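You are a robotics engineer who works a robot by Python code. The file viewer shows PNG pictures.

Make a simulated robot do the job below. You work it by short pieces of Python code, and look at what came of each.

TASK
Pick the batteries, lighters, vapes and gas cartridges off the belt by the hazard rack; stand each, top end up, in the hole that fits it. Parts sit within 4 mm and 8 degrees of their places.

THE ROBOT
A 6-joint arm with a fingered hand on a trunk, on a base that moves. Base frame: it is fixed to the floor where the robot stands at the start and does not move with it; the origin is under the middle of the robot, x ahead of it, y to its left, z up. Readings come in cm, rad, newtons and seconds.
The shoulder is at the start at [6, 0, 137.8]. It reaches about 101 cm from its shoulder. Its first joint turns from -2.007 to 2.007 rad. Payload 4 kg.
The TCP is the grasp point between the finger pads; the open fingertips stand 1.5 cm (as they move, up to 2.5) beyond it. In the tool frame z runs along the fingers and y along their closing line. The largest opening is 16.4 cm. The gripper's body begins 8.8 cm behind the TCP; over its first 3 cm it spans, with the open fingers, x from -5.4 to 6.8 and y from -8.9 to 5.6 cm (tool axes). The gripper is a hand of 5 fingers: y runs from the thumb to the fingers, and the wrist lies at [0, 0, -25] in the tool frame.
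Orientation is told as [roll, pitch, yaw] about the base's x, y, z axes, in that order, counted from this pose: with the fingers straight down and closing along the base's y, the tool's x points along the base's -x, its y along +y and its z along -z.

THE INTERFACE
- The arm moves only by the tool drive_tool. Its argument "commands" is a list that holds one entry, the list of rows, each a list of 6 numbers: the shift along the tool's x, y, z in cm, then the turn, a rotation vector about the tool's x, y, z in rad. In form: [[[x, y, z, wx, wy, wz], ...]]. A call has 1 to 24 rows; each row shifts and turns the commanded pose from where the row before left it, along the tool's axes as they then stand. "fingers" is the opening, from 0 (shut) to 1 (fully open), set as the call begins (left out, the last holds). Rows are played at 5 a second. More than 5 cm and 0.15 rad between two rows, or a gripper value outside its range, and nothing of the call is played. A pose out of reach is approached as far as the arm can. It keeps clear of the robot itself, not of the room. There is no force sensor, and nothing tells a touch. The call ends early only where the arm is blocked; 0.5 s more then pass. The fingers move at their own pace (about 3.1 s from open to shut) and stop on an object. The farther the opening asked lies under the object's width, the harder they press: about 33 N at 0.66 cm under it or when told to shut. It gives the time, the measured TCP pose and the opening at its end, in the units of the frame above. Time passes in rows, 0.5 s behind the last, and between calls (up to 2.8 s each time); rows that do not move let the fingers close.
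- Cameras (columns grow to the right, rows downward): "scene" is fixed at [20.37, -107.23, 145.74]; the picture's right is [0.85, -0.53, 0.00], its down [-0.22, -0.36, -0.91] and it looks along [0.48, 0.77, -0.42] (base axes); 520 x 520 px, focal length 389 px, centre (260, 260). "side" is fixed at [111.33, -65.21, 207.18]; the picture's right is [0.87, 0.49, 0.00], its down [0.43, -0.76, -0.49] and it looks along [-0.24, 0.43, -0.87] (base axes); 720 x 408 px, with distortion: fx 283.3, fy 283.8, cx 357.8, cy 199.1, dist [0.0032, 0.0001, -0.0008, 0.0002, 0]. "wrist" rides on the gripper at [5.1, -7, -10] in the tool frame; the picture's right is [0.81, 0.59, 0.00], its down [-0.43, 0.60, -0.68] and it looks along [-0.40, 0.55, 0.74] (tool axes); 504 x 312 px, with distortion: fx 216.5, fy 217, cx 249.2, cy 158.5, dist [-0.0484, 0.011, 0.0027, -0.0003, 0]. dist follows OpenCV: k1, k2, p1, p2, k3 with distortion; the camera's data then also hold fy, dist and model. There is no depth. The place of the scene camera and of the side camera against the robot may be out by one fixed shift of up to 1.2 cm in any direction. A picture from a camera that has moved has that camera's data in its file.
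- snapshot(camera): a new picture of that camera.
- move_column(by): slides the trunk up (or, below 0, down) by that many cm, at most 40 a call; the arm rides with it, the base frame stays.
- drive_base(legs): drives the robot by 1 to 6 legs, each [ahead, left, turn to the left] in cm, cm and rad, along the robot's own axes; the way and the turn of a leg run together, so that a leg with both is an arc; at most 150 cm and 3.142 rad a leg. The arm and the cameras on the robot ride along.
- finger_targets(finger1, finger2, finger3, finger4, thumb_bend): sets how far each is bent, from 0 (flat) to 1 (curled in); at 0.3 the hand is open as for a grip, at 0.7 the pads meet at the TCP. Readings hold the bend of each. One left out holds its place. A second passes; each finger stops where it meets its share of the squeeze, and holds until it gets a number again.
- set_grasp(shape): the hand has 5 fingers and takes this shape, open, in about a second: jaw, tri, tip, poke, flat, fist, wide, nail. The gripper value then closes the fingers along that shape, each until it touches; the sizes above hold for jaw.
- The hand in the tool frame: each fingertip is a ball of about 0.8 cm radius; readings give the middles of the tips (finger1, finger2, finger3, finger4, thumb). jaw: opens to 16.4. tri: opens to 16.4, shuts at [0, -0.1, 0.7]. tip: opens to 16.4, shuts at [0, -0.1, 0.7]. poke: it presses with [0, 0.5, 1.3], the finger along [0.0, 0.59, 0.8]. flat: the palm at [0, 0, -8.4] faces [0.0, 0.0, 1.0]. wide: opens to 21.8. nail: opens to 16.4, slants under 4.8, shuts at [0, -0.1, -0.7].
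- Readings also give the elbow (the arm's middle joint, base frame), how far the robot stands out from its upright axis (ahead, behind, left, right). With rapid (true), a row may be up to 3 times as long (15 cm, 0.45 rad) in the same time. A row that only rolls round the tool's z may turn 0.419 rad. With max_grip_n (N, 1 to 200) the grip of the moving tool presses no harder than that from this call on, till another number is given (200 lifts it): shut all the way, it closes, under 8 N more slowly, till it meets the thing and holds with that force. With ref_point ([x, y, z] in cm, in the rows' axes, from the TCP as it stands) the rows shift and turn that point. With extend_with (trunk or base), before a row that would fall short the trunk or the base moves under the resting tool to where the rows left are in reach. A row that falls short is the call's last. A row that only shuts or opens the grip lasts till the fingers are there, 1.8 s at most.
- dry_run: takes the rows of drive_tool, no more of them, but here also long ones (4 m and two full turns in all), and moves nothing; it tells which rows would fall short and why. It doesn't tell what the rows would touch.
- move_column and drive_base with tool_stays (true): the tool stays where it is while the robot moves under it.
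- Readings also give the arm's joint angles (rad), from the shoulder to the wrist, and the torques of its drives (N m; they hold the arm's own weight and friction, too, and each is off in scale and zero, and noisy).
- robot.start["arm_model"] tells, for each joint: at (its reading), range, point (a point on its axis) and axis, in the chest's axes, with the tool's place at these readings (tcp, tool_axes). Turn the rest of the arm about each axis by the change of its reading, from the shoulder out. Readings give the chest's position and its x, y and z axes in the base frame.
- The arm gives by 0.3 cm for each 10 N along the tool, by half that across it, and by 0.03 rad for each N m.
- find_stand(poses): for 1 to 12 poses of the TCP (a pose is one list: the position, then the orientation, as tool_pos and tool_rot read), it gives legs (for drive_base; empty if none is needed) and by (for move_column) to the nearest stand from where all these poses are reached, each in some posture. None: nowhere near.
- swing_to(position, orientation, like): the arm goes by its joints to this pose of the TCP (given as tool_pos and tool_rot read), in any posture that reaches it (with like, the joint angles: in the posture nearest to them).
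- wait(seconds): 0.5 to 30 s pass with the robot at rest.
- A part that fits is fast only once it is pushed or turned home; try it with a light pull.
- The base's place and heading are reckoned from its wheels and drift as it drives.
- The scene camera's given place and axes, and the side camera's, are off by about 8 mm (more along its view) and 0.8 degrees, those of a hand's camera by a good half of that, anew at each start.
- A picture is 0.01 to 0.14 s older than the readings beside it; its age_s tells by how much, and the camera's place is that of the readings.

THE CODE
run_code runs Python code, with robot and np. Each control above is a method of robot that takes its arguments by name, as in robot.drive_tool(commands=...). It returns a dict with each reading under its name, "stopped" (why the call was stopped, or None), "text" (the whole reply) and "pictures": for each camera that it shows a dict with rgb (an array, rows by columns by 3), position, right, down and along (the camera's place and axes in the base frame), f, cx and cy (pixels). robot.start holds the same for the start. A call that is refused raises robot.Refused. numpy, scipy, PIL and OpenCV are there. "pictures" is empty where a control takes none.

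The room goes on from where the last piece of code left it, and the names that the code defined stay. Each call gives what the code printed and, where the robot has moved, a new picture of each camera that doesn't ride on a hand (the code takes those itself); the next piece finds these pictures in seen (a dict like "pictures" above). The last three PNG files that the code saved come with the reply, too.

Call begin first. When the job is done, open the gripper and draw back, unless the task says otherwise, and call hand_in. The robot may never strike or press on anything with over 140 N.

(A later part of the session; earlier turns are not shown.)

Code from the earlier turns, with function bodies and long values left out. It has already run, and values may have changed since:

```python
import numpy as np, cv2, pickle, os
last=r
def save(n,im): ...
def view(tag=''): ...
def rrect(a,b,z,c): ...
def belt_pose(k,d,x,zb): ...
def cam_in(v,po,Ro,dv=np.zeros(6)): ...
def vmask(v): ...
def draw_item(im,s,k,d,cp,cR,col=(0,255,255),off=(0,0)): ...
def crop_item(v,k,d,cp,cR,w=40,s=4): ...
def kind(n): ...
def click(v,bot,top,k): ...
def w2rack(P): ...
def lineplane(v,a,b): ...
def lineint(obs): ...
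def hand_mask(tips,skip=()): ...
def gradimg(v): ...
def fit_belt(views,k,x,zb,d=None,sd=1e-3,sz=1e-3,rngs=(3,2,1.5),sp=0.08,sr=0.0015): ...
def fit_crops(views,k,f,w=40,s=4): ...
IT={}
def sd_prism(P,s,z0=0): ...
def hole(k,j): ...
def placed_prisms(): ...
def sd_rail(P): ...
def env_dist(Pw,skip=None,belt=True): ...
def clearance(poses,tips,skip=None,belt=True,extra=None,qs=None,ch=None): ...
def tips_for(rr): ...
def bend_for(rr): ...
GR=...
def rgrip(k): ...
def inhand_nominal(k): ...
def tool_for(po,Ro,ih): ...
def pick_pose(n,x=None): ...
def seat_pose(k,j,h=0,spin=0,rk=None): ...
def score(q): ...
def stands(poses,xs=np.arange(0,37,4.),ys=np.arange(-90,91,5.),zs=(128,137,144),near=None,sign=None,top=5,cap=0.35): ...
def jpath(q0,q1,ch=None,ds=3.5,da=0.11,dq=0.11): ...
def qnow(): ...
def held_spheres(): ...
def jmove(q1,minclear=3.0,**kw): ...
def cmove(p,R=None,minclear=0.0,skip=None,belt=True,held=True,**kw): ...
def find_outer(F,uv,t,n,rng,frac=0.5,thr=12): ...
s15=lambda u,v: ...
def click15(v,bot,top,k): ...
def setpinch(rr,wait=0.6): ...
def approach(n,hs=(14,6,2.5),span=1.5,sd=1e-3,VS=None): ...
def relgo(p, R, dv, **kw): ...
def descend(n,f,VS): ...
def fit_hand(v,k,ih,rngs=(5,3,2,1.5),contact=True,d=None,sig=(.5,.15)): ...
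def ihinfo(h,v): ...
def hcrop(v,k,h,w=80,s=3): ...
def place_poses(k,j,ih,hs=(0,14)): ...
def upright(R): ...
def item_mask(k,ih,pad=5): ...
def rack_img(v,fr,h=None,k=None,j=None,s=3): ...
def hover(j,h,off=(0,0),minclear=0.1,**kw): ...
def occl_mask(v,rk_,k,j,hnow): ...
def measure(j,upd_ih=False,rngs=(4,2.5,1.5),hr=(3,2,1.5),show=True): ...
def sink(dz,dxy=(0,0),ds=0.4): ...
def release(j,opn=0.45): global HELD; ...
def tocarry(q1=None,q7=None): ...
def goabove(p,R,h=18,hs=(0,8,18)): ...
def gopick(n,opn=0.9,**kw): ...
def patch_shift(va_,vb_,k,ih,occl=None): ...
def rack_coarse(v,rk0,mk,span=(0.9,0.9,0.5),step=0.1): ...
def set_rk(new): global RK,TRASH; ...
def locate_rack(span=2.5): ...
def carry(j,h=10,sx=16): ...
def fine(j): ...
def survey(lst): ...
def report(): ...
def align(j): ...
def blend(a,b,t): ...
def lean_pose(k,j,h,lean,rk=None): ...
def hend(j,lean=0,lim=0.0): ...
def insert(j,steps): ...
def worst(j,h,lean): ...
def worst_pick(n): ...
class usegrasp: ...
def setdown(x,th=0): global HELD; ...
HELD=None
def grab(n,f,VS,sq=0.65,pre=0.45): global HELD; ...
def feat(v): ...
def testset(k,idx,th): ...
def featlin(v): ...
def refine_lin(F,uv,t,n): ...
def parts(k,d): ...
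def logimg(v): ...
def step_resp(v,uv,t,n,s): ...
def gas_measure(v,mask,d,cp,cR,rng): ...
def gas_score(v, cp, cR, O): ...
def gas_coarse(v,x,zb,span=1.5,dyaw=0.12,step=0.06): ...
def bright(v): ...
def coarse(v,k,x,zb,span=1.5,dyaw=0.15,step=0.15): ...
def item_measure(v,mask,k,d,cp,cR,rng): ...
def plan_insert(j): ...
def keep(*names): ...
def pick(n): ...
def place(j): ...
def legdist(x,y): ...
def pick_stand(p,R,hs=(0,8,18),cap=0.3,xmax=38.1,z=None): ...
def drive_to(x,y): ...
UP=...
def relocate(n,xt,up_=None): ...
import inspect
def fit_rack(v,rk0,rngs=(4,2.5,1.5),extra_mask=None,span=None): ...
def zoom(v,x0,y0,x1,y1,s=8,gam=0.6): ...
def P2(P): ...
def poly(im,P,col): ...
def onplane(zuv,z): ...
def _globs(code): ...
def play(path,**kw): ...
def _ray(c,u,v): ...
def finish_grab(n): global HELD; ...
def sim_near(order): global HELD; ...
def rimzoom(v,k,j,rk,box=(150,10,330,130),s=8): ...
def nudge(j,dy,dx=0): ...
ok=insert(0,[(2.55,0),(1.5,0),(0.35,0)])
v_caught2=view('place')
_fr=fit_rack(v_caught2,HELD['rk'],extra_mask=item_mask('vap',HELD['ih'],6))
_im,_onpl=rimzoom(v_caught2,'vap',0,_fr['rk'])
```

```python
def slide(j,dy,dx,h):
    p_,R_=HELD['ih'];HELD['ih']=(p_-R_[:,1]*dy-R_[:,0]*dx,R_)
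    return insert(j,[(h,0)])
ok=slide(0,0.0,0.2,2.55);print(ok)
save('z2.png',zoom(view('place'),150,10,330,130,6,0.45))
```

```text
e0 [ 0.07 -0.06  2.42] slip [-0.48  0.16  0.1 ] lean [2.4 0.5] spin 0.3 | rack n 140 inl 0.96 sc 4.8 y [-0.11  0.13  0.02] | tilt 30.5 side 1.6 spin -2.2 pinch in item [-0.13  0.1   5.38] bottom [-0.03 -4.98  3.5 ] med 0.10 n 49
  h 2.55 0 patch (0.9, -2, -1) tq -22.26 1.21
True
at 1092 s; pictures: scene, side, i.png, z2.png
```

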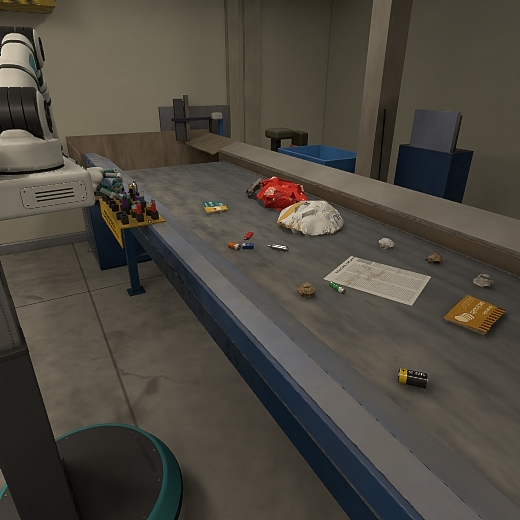

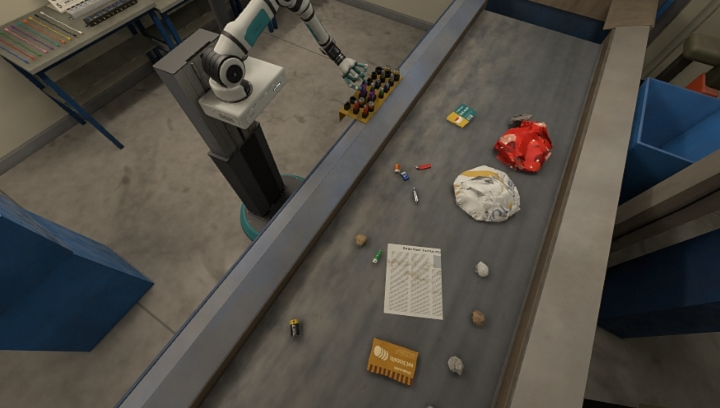

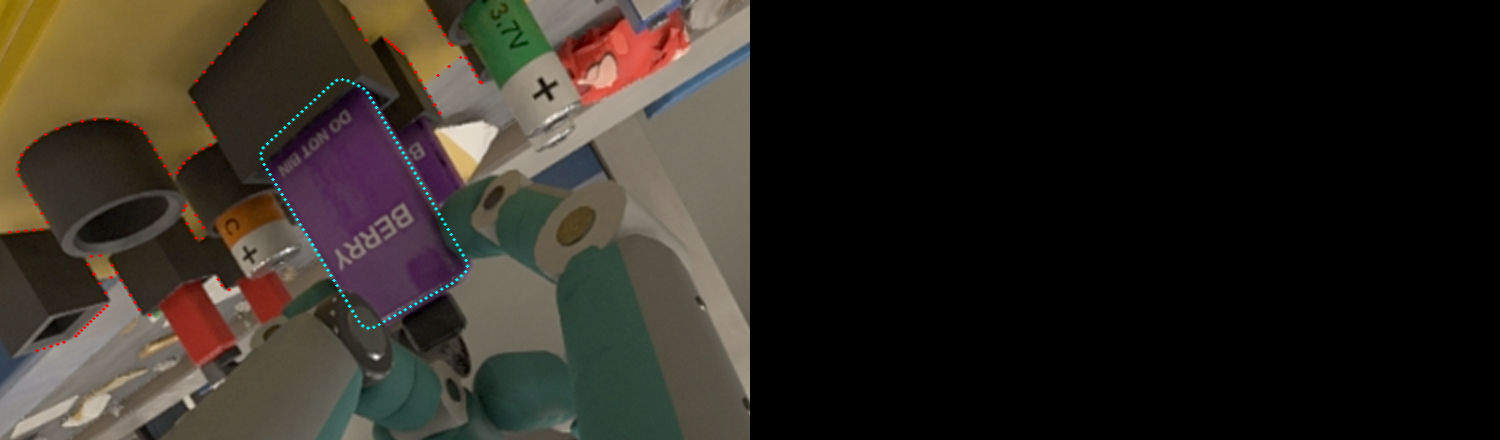

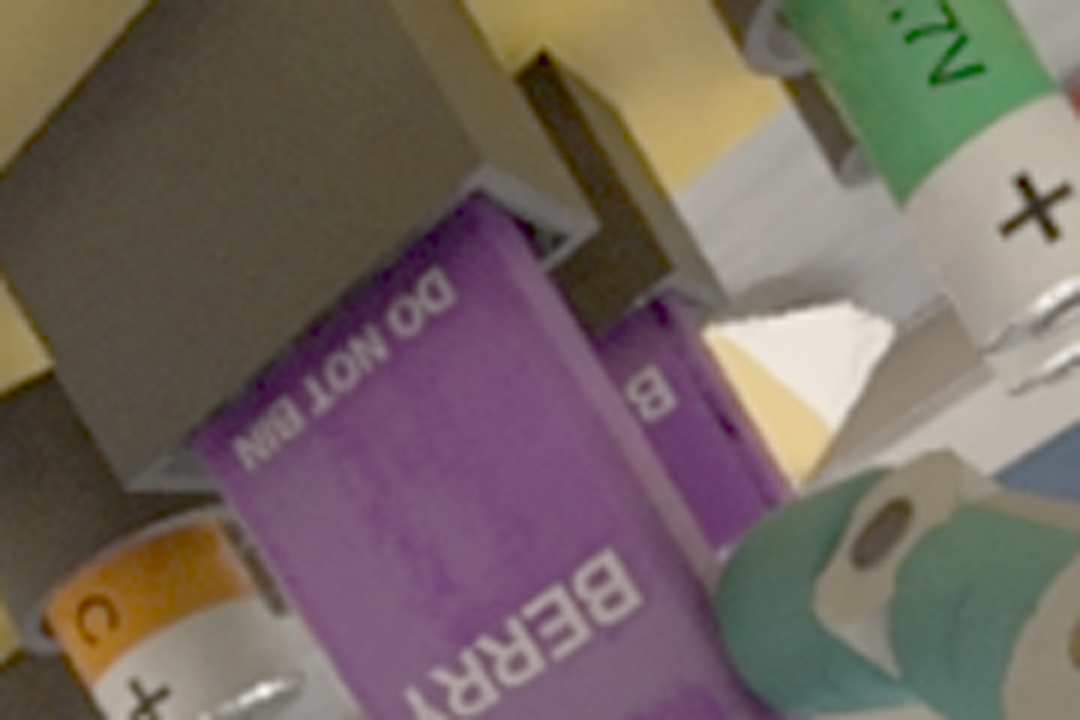

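```python
ok=slide(0,-0.05,-0.05,1.5);print(ok)
if ok: ok=insert(0,[(0.35,0)]);print(ok)
```

```text
e0 [0.09 0.05 1.52] slip [-0.5   0.04  0.06] lean [1.9 1.3] spin -0.0 | rack n 144 inl 0.9 sc 4.8 y [ 0.06 -0.06  0.02] | tilt 30.6 side 2.2 spin -1.7 pinch in item [-0.12  0.02  5.43] bottom [-0.1  -5.05  3.47] med 0.15 n 39
  h 1.5 0 patch (0.97, -1, 0) tq -23.22 1.21
True
  e0 [0.04 0.07 0.38] slip [-0.37  0.1   0.06] lean [ 0.7 -0.1] spin 0.1 | rack n 148 inl 0.87 sc 4.8 y [-0.    0.02 -0.08] | tilt 31.9 side 1.2 spin -1.9 pinch in item [-0.07  0.01  5.44] bottom [-0.04 -4.98  3.57] med 0.23 n 26
  h 0.35 0 patch (0.97, 0, 0) tq -22.62 1.25
True
at 1094 s; pictures: scene, side, i.png
```

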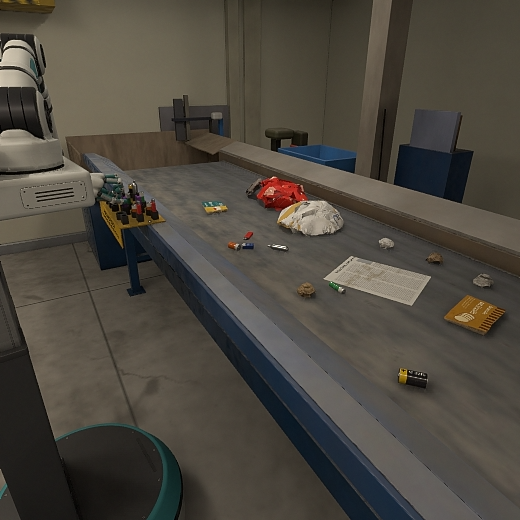

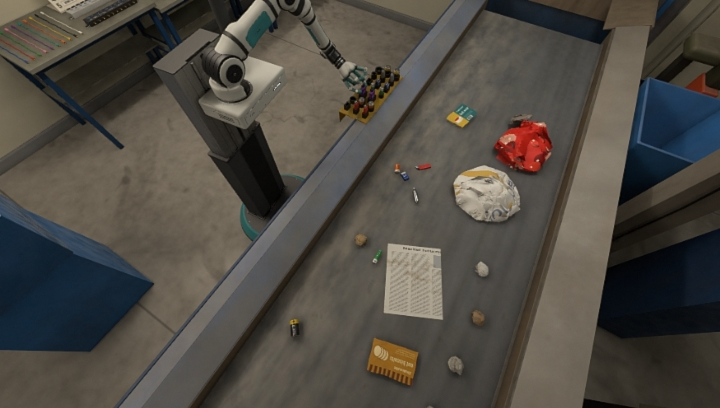

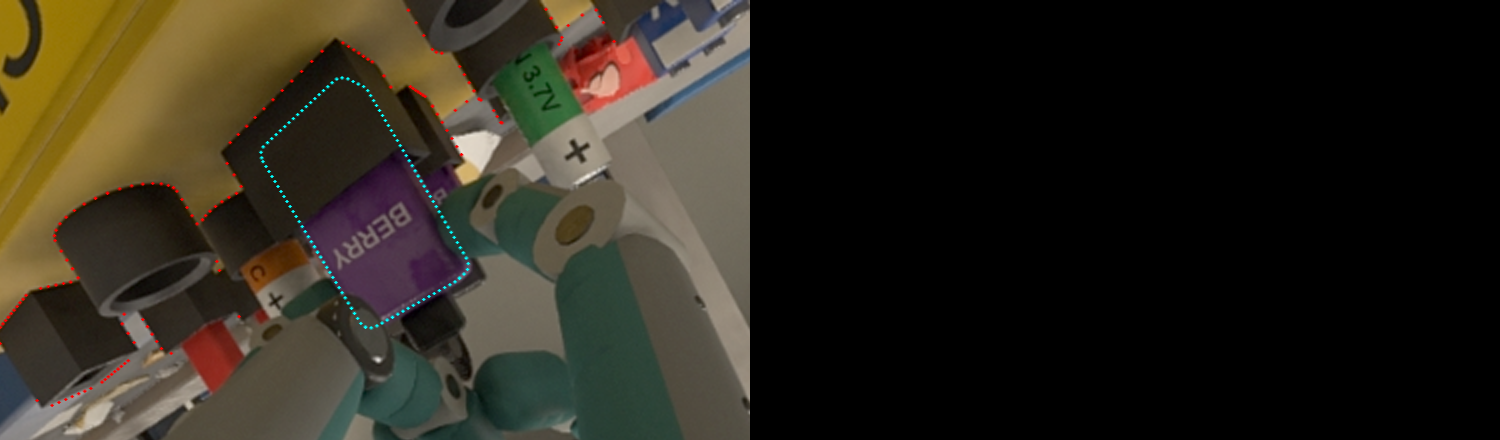

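```python
release(0,opn=0.35)
pick('D3');keep('r.png','c.png','g.png')
```

```text
open 1096.0 fingers [0.58, 0.75, 0.76, 0.58, 1.0] [[3.11, -1.06, 0.71], [1.58, 2.19, -3.14], [-1.54, 2.08, -3.24], [-3.08, -0.98, 0.74], [0.02, 2.78, -3.98]]
D3 {'rail': 1.91, 'plate': 81.19, 'belt': 0.8, 'sleeve': 83.76, 'placed': 84.17, 'trash': 30.43, 'item': 31.6}
 stand [ 24.   -57.   137.83   0.  ] 0.3 [ 0.032  1.224  0.     1.864 -2.13   0.528 -0.086]
 h 14 x [ 80.218 -72.173] 125.4 zb 82.91 d [1.645 1.645 5.71 ] med 0.17 [47] dv [-0.    -0.     0.026]
 h 6 x [ 80.134 -72.169] 125.4 zb 82.92 d [1.645 1.645 5.71 ] med 0.24 [46, 72] dv [0.053 0.006 0.012]
 h 2.5 x [ 80.105 -72.123] 125.4 zb 82.92 d [1.645 1.645 5.71 ] med 0.29 [46, 72, 79] dv [ 0.037 -0.065  0.012]
  {'belt': [(1, 2, 0.8), (2, 2, 0.8)]}
  err [ 0.04 -0.12 -0.91] x 0.04 zb 82.97
  err [-0.07 -0.07  0.03] x 0.1 zb 82.98
  shut 0.5 [0.62, 0.75, 0.76, 0.63, 1.0] [ 2.21 -0.51  0.81] [-2.09 -0.59  0.85]
  tilt 29.3 side -0.4 spin -0.1 pinch in item [0.03 0.01 4.75] bottom [ 0.06 -4.68  3.16] med 0.38 n 78
  tilt 38.6 side 0.8 spin -0.1 pinch in item [0.07 0.03 4.74] bottom [-0.04 -4.15  3.8 ] med 0.21 n 73 [ 2.25 -0.5   0.81] [-2.07 -0.42  0.82]
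at 1130 s; pictures: scene, side, r.png, c.png, g.png
```

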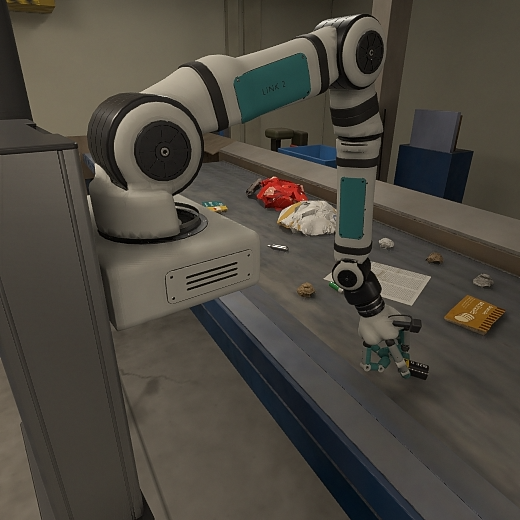

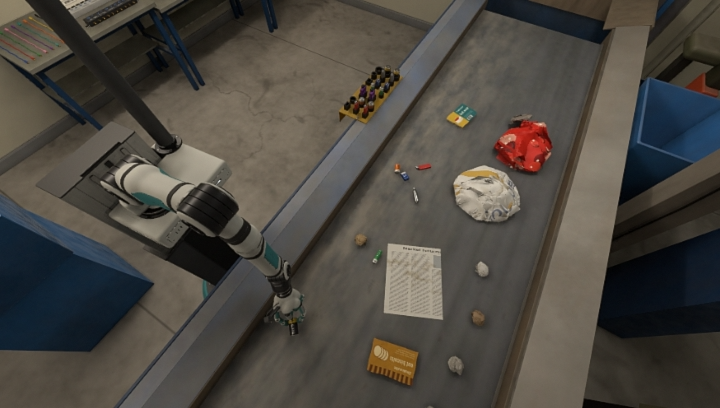

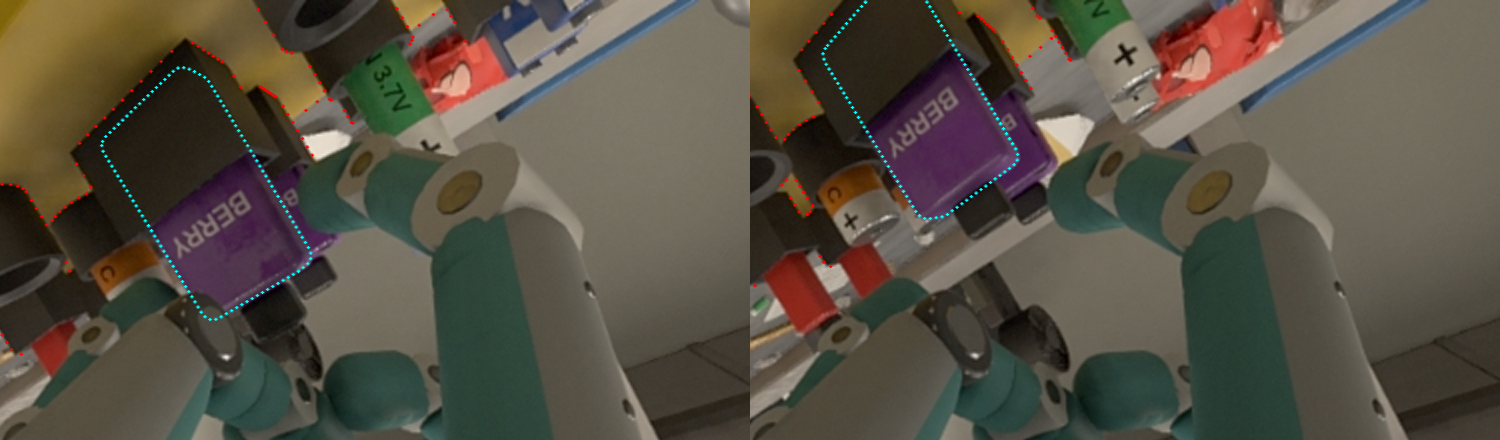

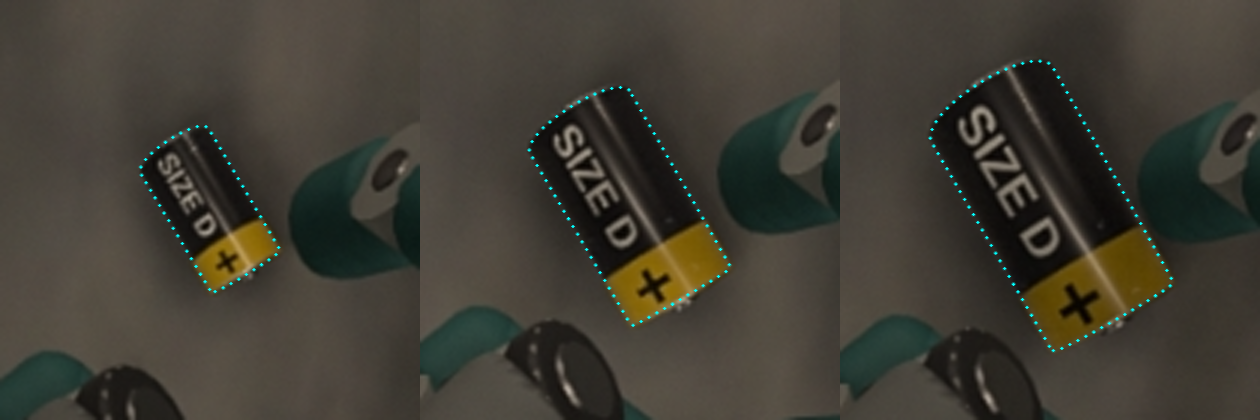

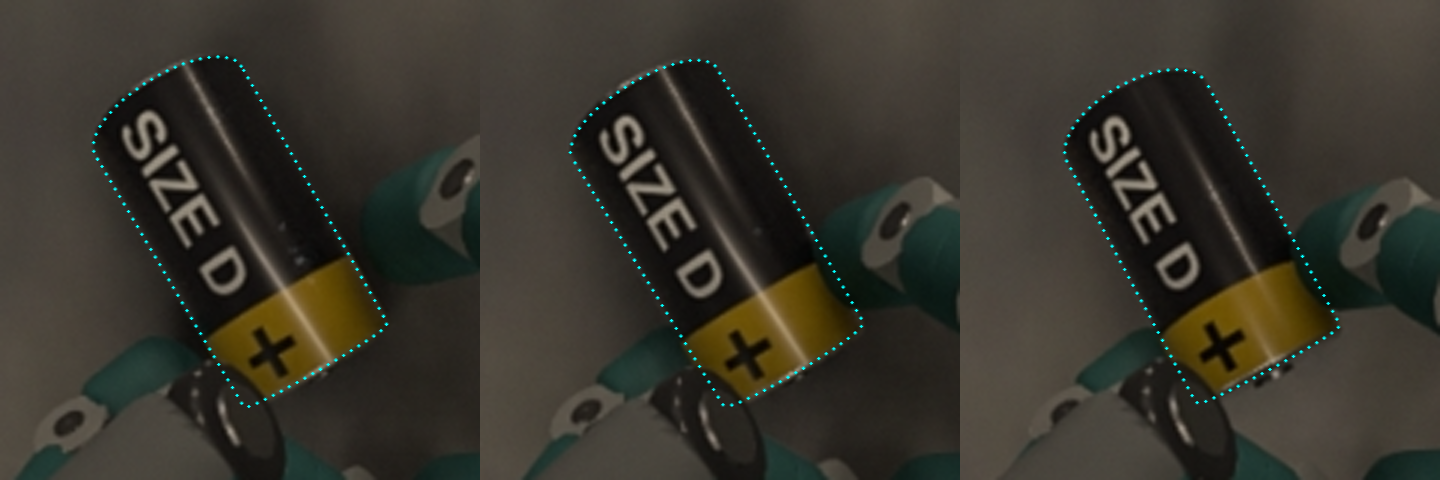

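```python
ok=place(0);print(ok)
```

```text
rack at [ 0.211  0.43  -0.098  0.002 -0.001 -0.007] n 503 inl 0.95 sc 4.9
 carry {'rail': 15.47, 'plate': 12.88, 'belt': 93.0, 'sleeve': 10.73, 'placed': 7.1, 'trash': 48.81, 'item': 57.78} [-1.326  0.759  0.     1.679 -1.18   0.988  2.288]
  tilt 43.4 side 1.4 spin -0.2 pinch in item [ 0.05 -0.02  4.78] bottom [-0.08 -4.01  4.06] med 0.12 n 61 sd [0.038 0.036 0.083 0.02  0.011] (0.76, -1, -3)
  e0 [0.28 0.03 5.09] slip [-0.22  0.1   0.15] lean [ 1.9 -0.6] spin -0.2 | rack n 277 inl 0.92 sc 4.8 y [-0.01 -0.25 -0.06] | tilt 41.2 side 1.2 spin -0.1 pinch in item [-0.03 -0.06  4.64] bottom [ 0.02 -4.05  3.8 ] med 0.29 n 72
  e0 [-0.17  0.03  3.24] slip [-0.22  0.08  0.13] lean [2.5 0.1] spin 0.3 | rack n 255 inl 0.91 sc 4.8 y [0.03 0.17 0.09] | tilt 40.4 side 1.1 spin -0.1 pinch in item [-0.03 -0.06  4.61] bottom [ 0.03 -4.08  3.73] med 0.30 n 74
  e0 [0.03 0.   3.  ] slip [-0.22  0.08  0.13] lean [ 2.4 -0.6] spin 0.3 | rack n 253 inl 0.9 sc 4.7 y [-0.05 -0.01 -0.25] | tilt 40.3 side 0.8 spin -0.1 pinch in item [-0.02 -0.06  4.62] bottom [ 0.04 -4.09  3.72] med 0.27 n 70
  insert plan [(np.float64(0.25), 0), (np.float64(0.25), 2), (np.float64(0.25), 4), (np.float64(0.25), 5.5)] (0.35, 0) [(3, 2, 1.15), (3, 2, 1.17), (3, 2, 1.22), (3, 3, 1.41)]
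  e0 [ 0.01 -0.04  1.57] slip [-0.53  0.19  0.28] lean [ 7.1 -2.4] spin -0.4 | rack n 226 inl 0.88 sc 4.8 y [ 0.05 -0.13  0.33] | tilt 35.6 side -1.0 spin -0.2 pinch in item [ 0.03 -0.01  4.49] bottom [ 0.14 -4.18  3.39] med 0.16 n 32
  h 1.74 0 patch (0.97, 0, 0) tq -22.95 1.22
  e0 [-0.01  0.02  0.34] slip [-0.19  0.17  0.26] lean [ 2.8 -2.5] spin -0.4 | rack n 208 inl 0.92 sc 4.8 y [-0.01  0.07 -0.06] | tilt 39.9 side -1.2 spin -0.2 pinch in item [ 0.06 -0.01  4.49] bottom [ 0.13 -3.97  3.66] med 0.22 n 20
  h 0.35 0 patch (0.99, 0, 0) tq -23.56 1.15
True
at 1160 s; pictures: scene, side, g.png, a.png, i.png
```

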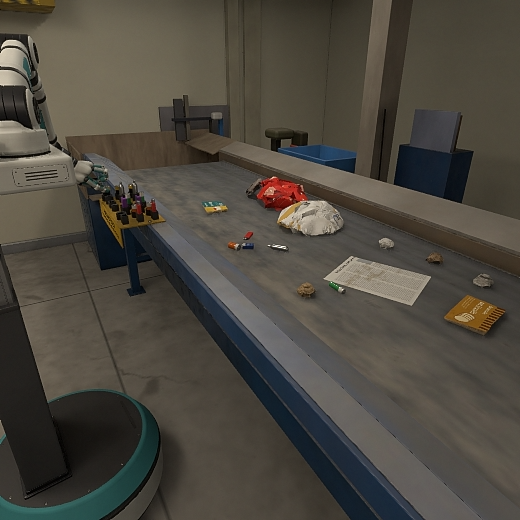

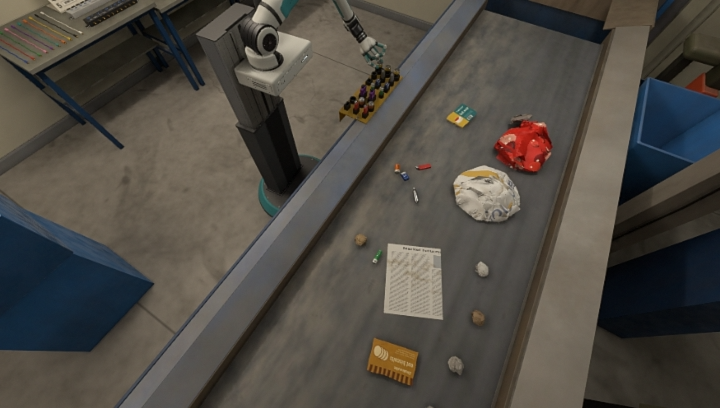

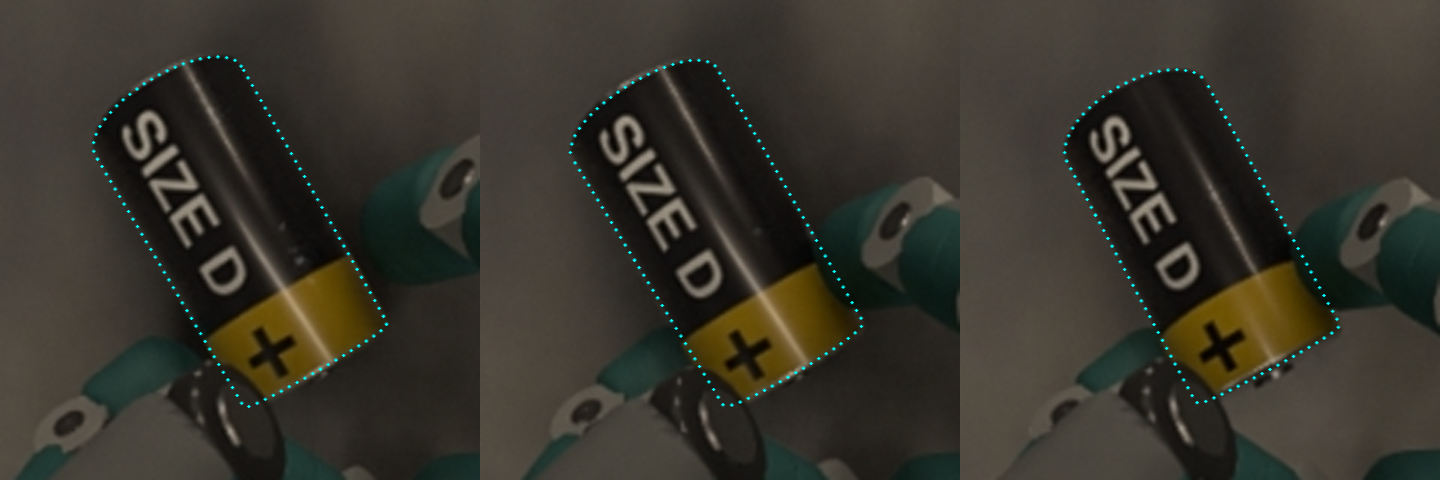

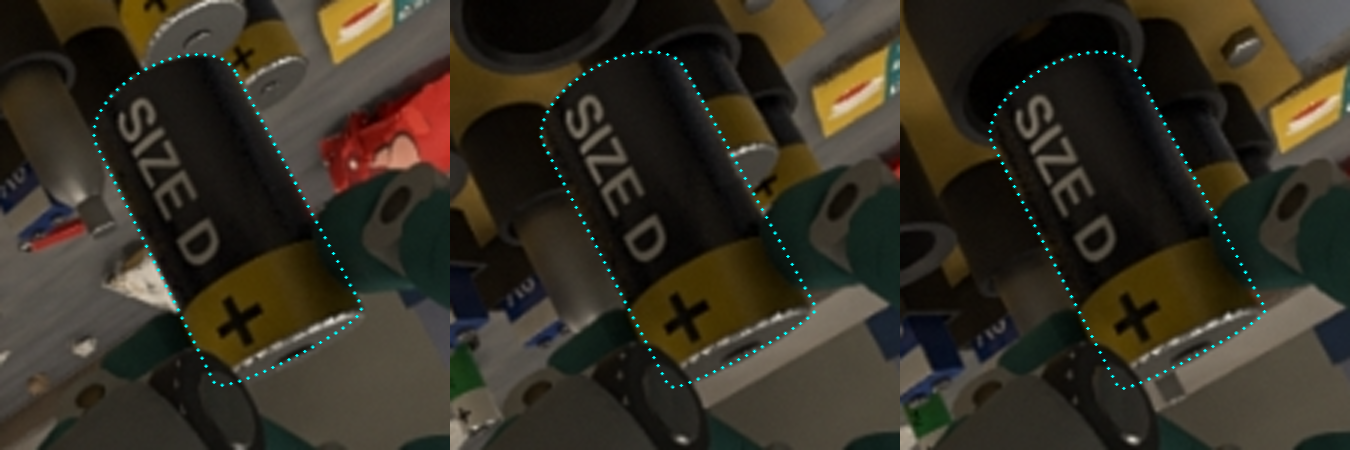

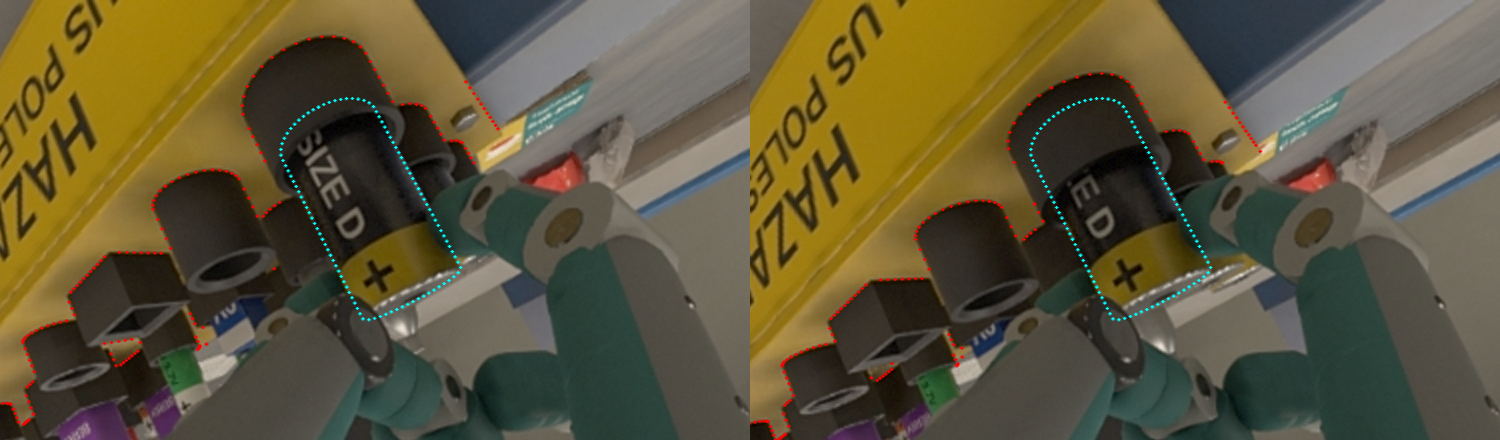

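```python
release(0,opn=0.4)
report()
print(UP,GR)
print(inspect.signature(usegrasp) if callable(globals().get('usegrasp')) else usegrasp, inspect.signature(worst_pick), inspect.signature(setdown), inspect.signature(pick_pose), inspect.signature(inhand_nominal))
print({k:np.round(x,2) for k,x in IT.items()})
```

```text
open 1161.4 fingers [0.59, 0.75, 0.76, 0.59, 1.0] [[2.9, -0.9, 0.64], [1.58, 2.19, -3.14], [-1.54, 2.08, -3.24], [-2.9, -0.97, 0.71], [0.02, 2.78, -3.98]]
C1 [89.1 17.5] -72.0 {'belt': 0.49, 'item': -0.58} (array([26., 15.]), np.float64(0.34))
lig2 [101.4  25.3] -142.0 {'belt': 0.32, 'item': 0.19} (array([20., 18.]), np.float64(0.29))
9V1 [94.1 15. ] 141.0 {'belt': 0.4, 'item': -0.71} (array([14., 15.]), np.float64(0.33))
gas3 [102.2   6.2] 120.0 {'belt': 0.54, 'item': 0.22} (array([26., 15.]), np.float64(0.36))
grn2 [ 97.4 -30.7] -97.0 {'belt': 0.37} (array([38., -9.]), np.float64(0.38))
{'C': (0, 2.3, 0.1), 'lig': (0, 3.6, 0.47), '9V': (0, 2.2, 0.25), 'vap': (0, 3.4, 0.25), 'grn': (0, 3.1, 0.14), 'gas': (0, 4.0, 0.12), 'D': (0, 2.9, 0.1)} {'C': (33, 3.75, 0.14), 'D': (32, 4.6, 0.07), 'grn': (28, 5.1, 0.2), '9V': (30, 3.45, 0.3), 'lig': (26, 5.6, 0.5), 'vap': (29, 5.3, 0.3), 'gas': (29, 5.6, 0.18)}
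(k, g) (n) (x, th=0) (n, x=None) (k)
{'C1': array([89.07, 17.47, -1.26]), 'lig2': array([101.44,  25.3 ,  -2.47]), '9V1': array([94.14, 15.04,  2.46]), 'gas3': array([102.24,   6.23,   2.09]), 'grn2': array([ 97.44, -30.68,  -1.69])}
at 1165 s; pictures: scene, side, r.png
```

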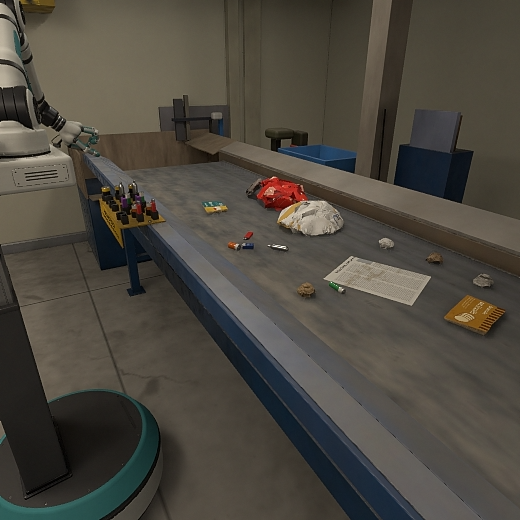

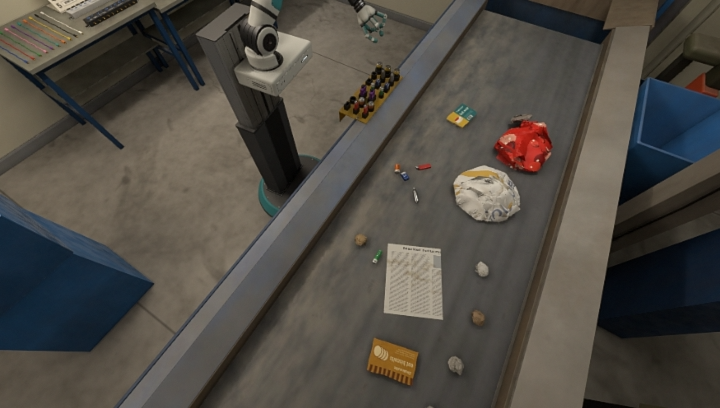

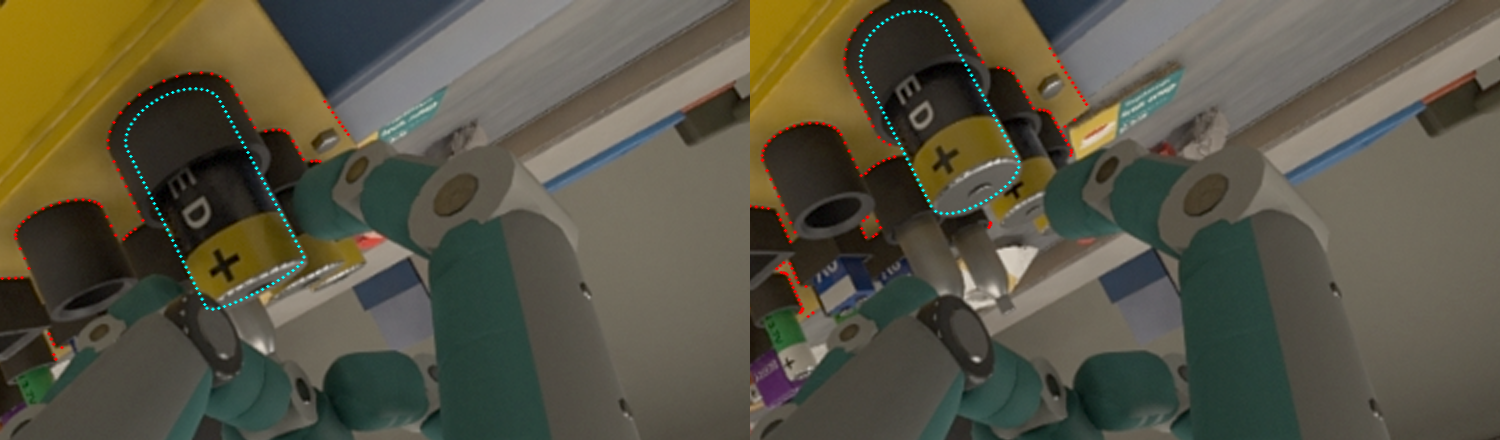

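```python
def try_up(n,g):
    k=kind(n);g0=GR[k];usegrasp(k,g)
    try: r=worst_pick(n)
    finally: usegrasp(k,g0)
    return r
_GR0=dict(GR)
for _n,_gs in [('9V1',[(0,2.2,.25),(0,1.7,.25),(0,1.3,.25)]),('C1',[(0,2.3,.1),(0,1.8,.1),(0,1.4,.1)])]:
    for _g in _gs: print(_n,_g,try_up(_n,_g))
print(GR==_GR0)
_x9=IT.pop('9V1');print('C1 w/o 9V',worst_pick('C1'));
for _t in [(88,-8,0.3),(86,-5,-0.5),(88,38,2.46),(90,-5,2.46),(92,40,1.5),(95,-12,2.0)]:
    IT['9V1']=np.array(_t,float);print(_t,worst_pick('9V1'),worst_pick('C1'),pick_stand(*pick_pose('9V1')[:2])[1:3])
IT['9V1']=_x9
```

```text
9V1 (0, 2.2, 0.25) {'belt': [(0, 3, 0.4), (3, 3, 0.4)], 'item': [(1, 2, -0.71), (1, 2, -0.7)]}
9V1 (0, 1.7, 0.25) {'belt': [(0, 3, 0.4), (3, 3, 0.4)], 'item': [(1, 2, -0.71), (1, 2, -0.7)]}
9V1 (0, 1.3, 0.25) {'belt': [(0, 3, 0.4), (3, 3, 0.4)], 'item': [(1, 2, -0.71), (1, 2, -0.7)]}
C1 (0, 2.3, 0.1) {'belt': [(1, 2, 0.49), (2, 2, 0.49)], 'item': [(0, 3, -0.58), (0, 2, -0.56)]}
C1 (0, 1.8, 0.1) {'belt': [(1, 2, 0.49), (2, 2, 0.49)], 'item': [(0, 3, -0.58), (0, 2, -0.56)]}
C1 (0, 1.4, 0.1) {'belt': [(1, 2, 0.49), (2, 2, 0.49)], 'item': [(0, 3, -0.58), (0, 2, -0.56)]}
True
C1 w/o 9V {'belt': [(1, 2, 0.49), (2, 2, 0.49)]}
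(88, -8, 0.3) {'belt': [(0, 3, 0.4), (3, 3, 0.4)]} {'belt': [(1, 2, 0.49), (2, 2, 0.49)]} (np.float64(0.32306533296407114), array([ 36.  ,  15.  , 137.93,   0.  ]))
(86, -5, -0.5) {'belt': [(0, 3, 0.4), (3, 3, 0.4)]} {'belt': [(1, 2, 0.49), (2, 2, 0.49)]} (np.float64(0.31613434363409676), array([ 36.  ,   9.  , 137.93,   0.  ]))
(88, 38, 2.46) {'rail': [(1, 1, -2.24), (1, 0, -2.06)], 'belt': [(0, 3, 0.4), (3, 3, 0.4)]} {'belt': [(1, 2, 0.49), (2, 2, 0.49)]} (np.float64(0.33659293600369156), array([ 16.  ,  15.  , 137.93,   0.  ]))
(90, -5, 2.46) {'belt': [(0, 3, 0.4), (3, 3, 0.4)]} {'belt': [(1, 2, 0.49), (2, 2, 0.49)]} (np.float64(0.29859058018273554), array([ 12.  ,  -6.  , 137.93,   0.  ]))
(92, 40, 1.5) {'belt': [(0, 3, 0.4), (3, 3, 0.4)]} {'belt': [(1, 2, 0.49), (2, 2, 0.49)]} (np.float64(0.33878546052649106), array([ 30.  ,  27.  , 137.93,   0.  ]))
(95, -12, 2.0) {'belt': [(0, 3, 0.4), (3, 3, 0.4)]} {'belt': [(1, 2, 0.49), (2, 2, 0.49)]} (np.float64(0.31015832721539394), array([ 20.  ,  12.  , 137.93,   0.  ]))
at 1165 s; pictures: none, as the robot has not moved
```

```python
print(type(usegrasp),usegrasp)
def try_up(n,g):
    with usegrasp(kind(n),g): return worst_pick(n)
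for _n,_gs in [('9V1',[(0,2.2,.25),(0,1.7,.25),(0,1.3,.25)]),('C1',[(0,2.3,.1),(0,1.8,.1),(0,1.4,.1)])]:
    for _g in _gs: print(_n,_g,try_up(_n,_g))
print(GR==_GR0)
```

```text
<class 'type'> <class 'usegrasp'>
9V1 (0, 2.2, 0.25) {'belt': [(0, 3, 0.23), (3, 3, 0.23)], 'item': [(1, 2, 0.6), (1, 2, 0.83)]}
9V1 (0, 1.7, 0.25) {'belt': [(0, 3, 0.23), (3, 3, 0.23)], 'item': [(1, 2, 0.55), (1, 2, 0.84)]}
9V1 (0, 1.3, 0.25) {'belt': [(0, 3, 0.23), (3, 3, 0.23)], 'item': [(1, 2, 0.53), (1, 2, 0.89)]}
C1 (0, 2.3, 0.1) {'belt': [(0, 3, 0.55), (3, 3, 0.55)], 'item': [(0, 2, 0.54), (0, 3, 0.66)]}
C1 (0, 1.8, 0.1) {'belt': [(0, 3, 0.55), (3, 3, 0.55)]}
C1 (0, 1.4, 0.1) {'belt': [(0, 3, 0.55), (3, 3, 0.55)]}
True
at 1165 s; pictures: none, as the robot has not moved
```

```python
relocate('9V1',(91,-4,2.46),up_=(0,2.1,0.3))
print(IT)
```

```text
{'belt': [(0, 3, 0.28), (3, 3, 0.28)], 'item': [(1, 2, 0.64), (1, 2, 0.88)]}
 stand [ 24.     0.   137.93   0.  ] 0.31
 h 12 x [94.132 14.795] 140.4 zb 83.03 d [1.258 0.83  4.39 ] med 0.08 [43] dv [-0.     0.    -0.007]
 h 6 x [94.133 14.739] 140.7 zb 83.11 d [1.258 0.83  4.39 ] med 0.12 [44, 51] dv [ 0.     0.024 -0.022]
 h 2.5 x [94.125 14.725] 140.8 zb 83.06 d [1.258 0.83  4.39 ] med 0.15 [44, 51, 61] dv [0.011 0.046 0.046]
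  {'belt': [(0, 3, 0.28), (3, 3, 0.28)], 'item': [(1, 2, 0.67), (1, 2, 0.89)]}
  err [-0.13  0.08 -0.65] x 0.03 zb 83.05
  err [-0.03 -0.02  0.07] x 0.04 zb 83.04
  shut 0.58 [0.65, 0.75, 0.76, 0.64, 1.0] [ 1.8  -0.49  0.7 ] [-1.87 -0.49  0.74]
  tilt 0.6 side 0.5 spin 0.4 pinch in item [0.01 0.24 2.13] bottom [-0.07 -2.62  0.98] med 0.17 n 44
  tilt 1.1 side 2.0 spin -0.2 pinch in item [-0.04  0.13  2.15] bottom [-0.07 -2.63  0.89] med 0.22 n 37 [ 1.8  -0.49  0.7 ] [-1.87 -0.49  0.74]
 set down 10.9 [90.926 -3.907] 140.7 [51] 0.23
{'C1': array([89.071, 17.468, -1.265]), 'lig2': array([101.436,  25.299,  -2.47 ]), 'gas3': array([102.241,   6.229,   2.092]), 'grn2': array([ 97.44 , -30.676,  -1.693]), '9V1': array([90.926, -3.907,  2.456])}
at 1202 s; pictures: scene, side, w.png, g.png, s.png
```

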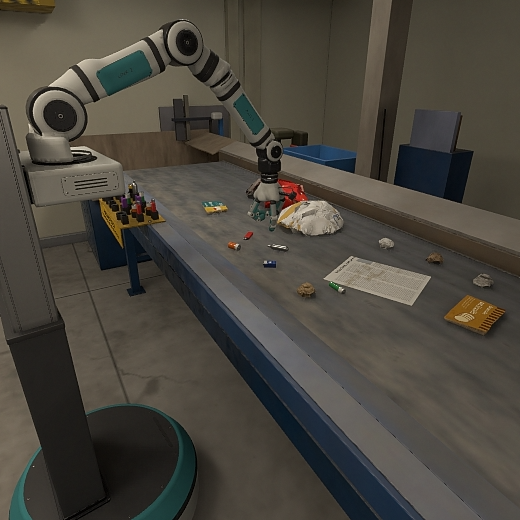

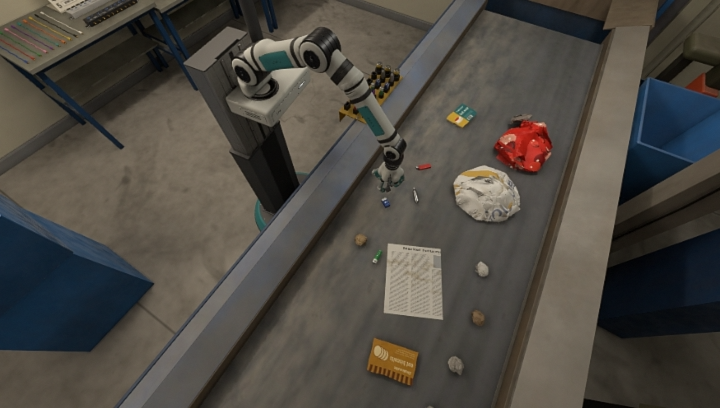

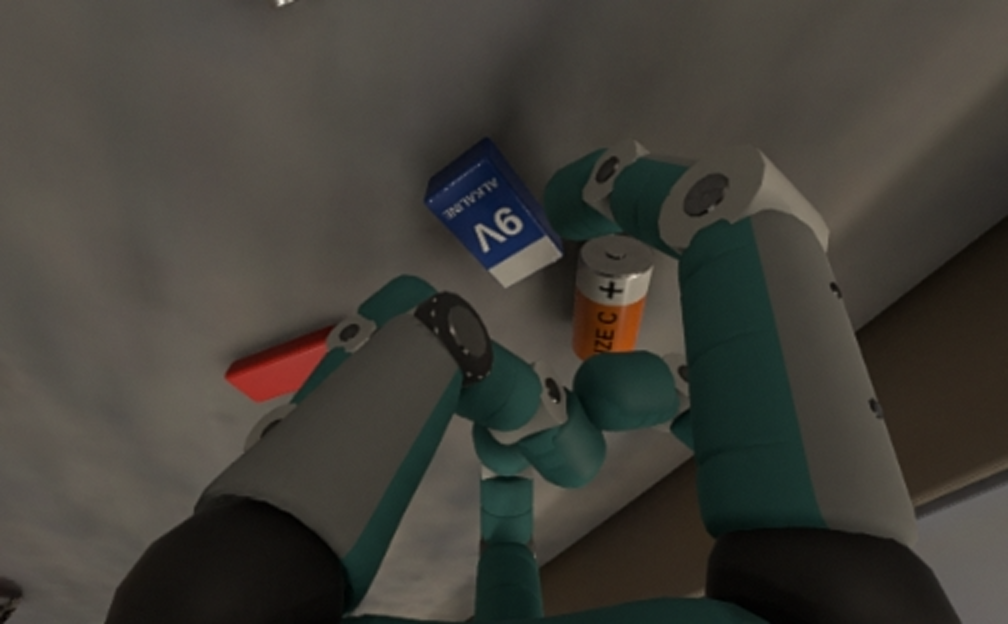

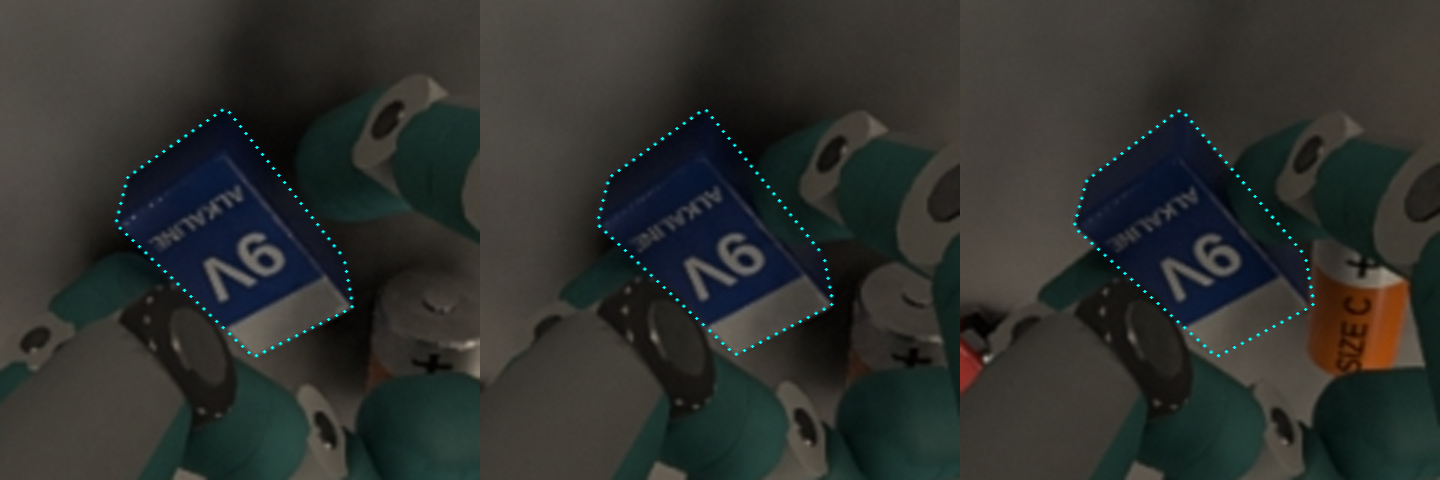

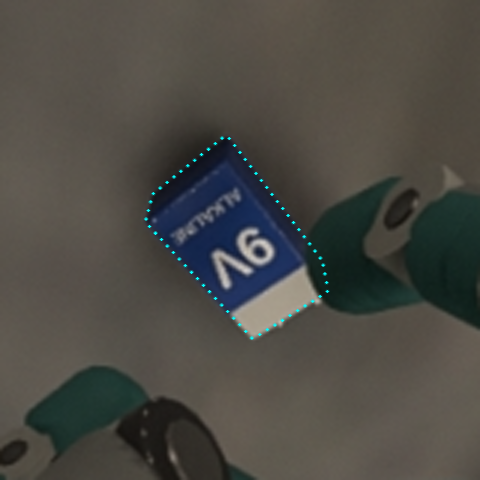

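```python
pick('C1')
```

```text
C1 {'rail': 8.22, 'plate': 23.19, 'belt': 0.49, 'trash': 13.48, 'item': 2.01}
 stand [ 26.     0.   137.81   0.  ] 0.42 [-0.036  1.506  0.     1.019  0.715  0.928  0.771]
 h 14 x [89.008 17.051] -72.3 zb 82.93 d [1.302 1.302 4.62 ] med 0.24 [32] dv [0.    0.    0.021]
 h 6 x [89.034 17.092] -72.0 zb 82.87 d [1.302 1.302 4.62 ] med 0.13 [32, 48] dv [-0.035 -0.026  0.029]
 h 2.5 x [89.056 17.105] -72.0 zb 82.95 d [1.302 1.302 4.62 ] med 0.15 [33, 48, 60] dv [ 0.005 -0.021 -0.051]
  {'belt': [(1, 2, 0.49), (2, 2, 0.49)]}
  err [-0.01  0.08 -0.56] x 0.02 zb 82.96
  err [0.02 0.02 0.07] x 0.03 zb 82.97
  shut 0.58 [0.65, 0.75, 0.76, 0.64, 1.0] [ 1.82 -0.53  0.69] [-1.95 -0.49  0.7 ]
  tilt 32.6 side 0.6 spin 0.1 pinch in item [0.02 0.   3.77] bottom [-0.12 -3.68  2.72] med 0.09 n 56
  tilt 36.8 side 0.2 spin 0.1 pinch in item [ 0.03 -0.    3.73] bottom [-0.09 -3.43  2.97] med 0.12 n 55 [ 1.77 -0.48  0.69] [-1.86 -0.41  0.77]
at 1227 s; pictures: scene, side, c.png, w.png, g.png
```

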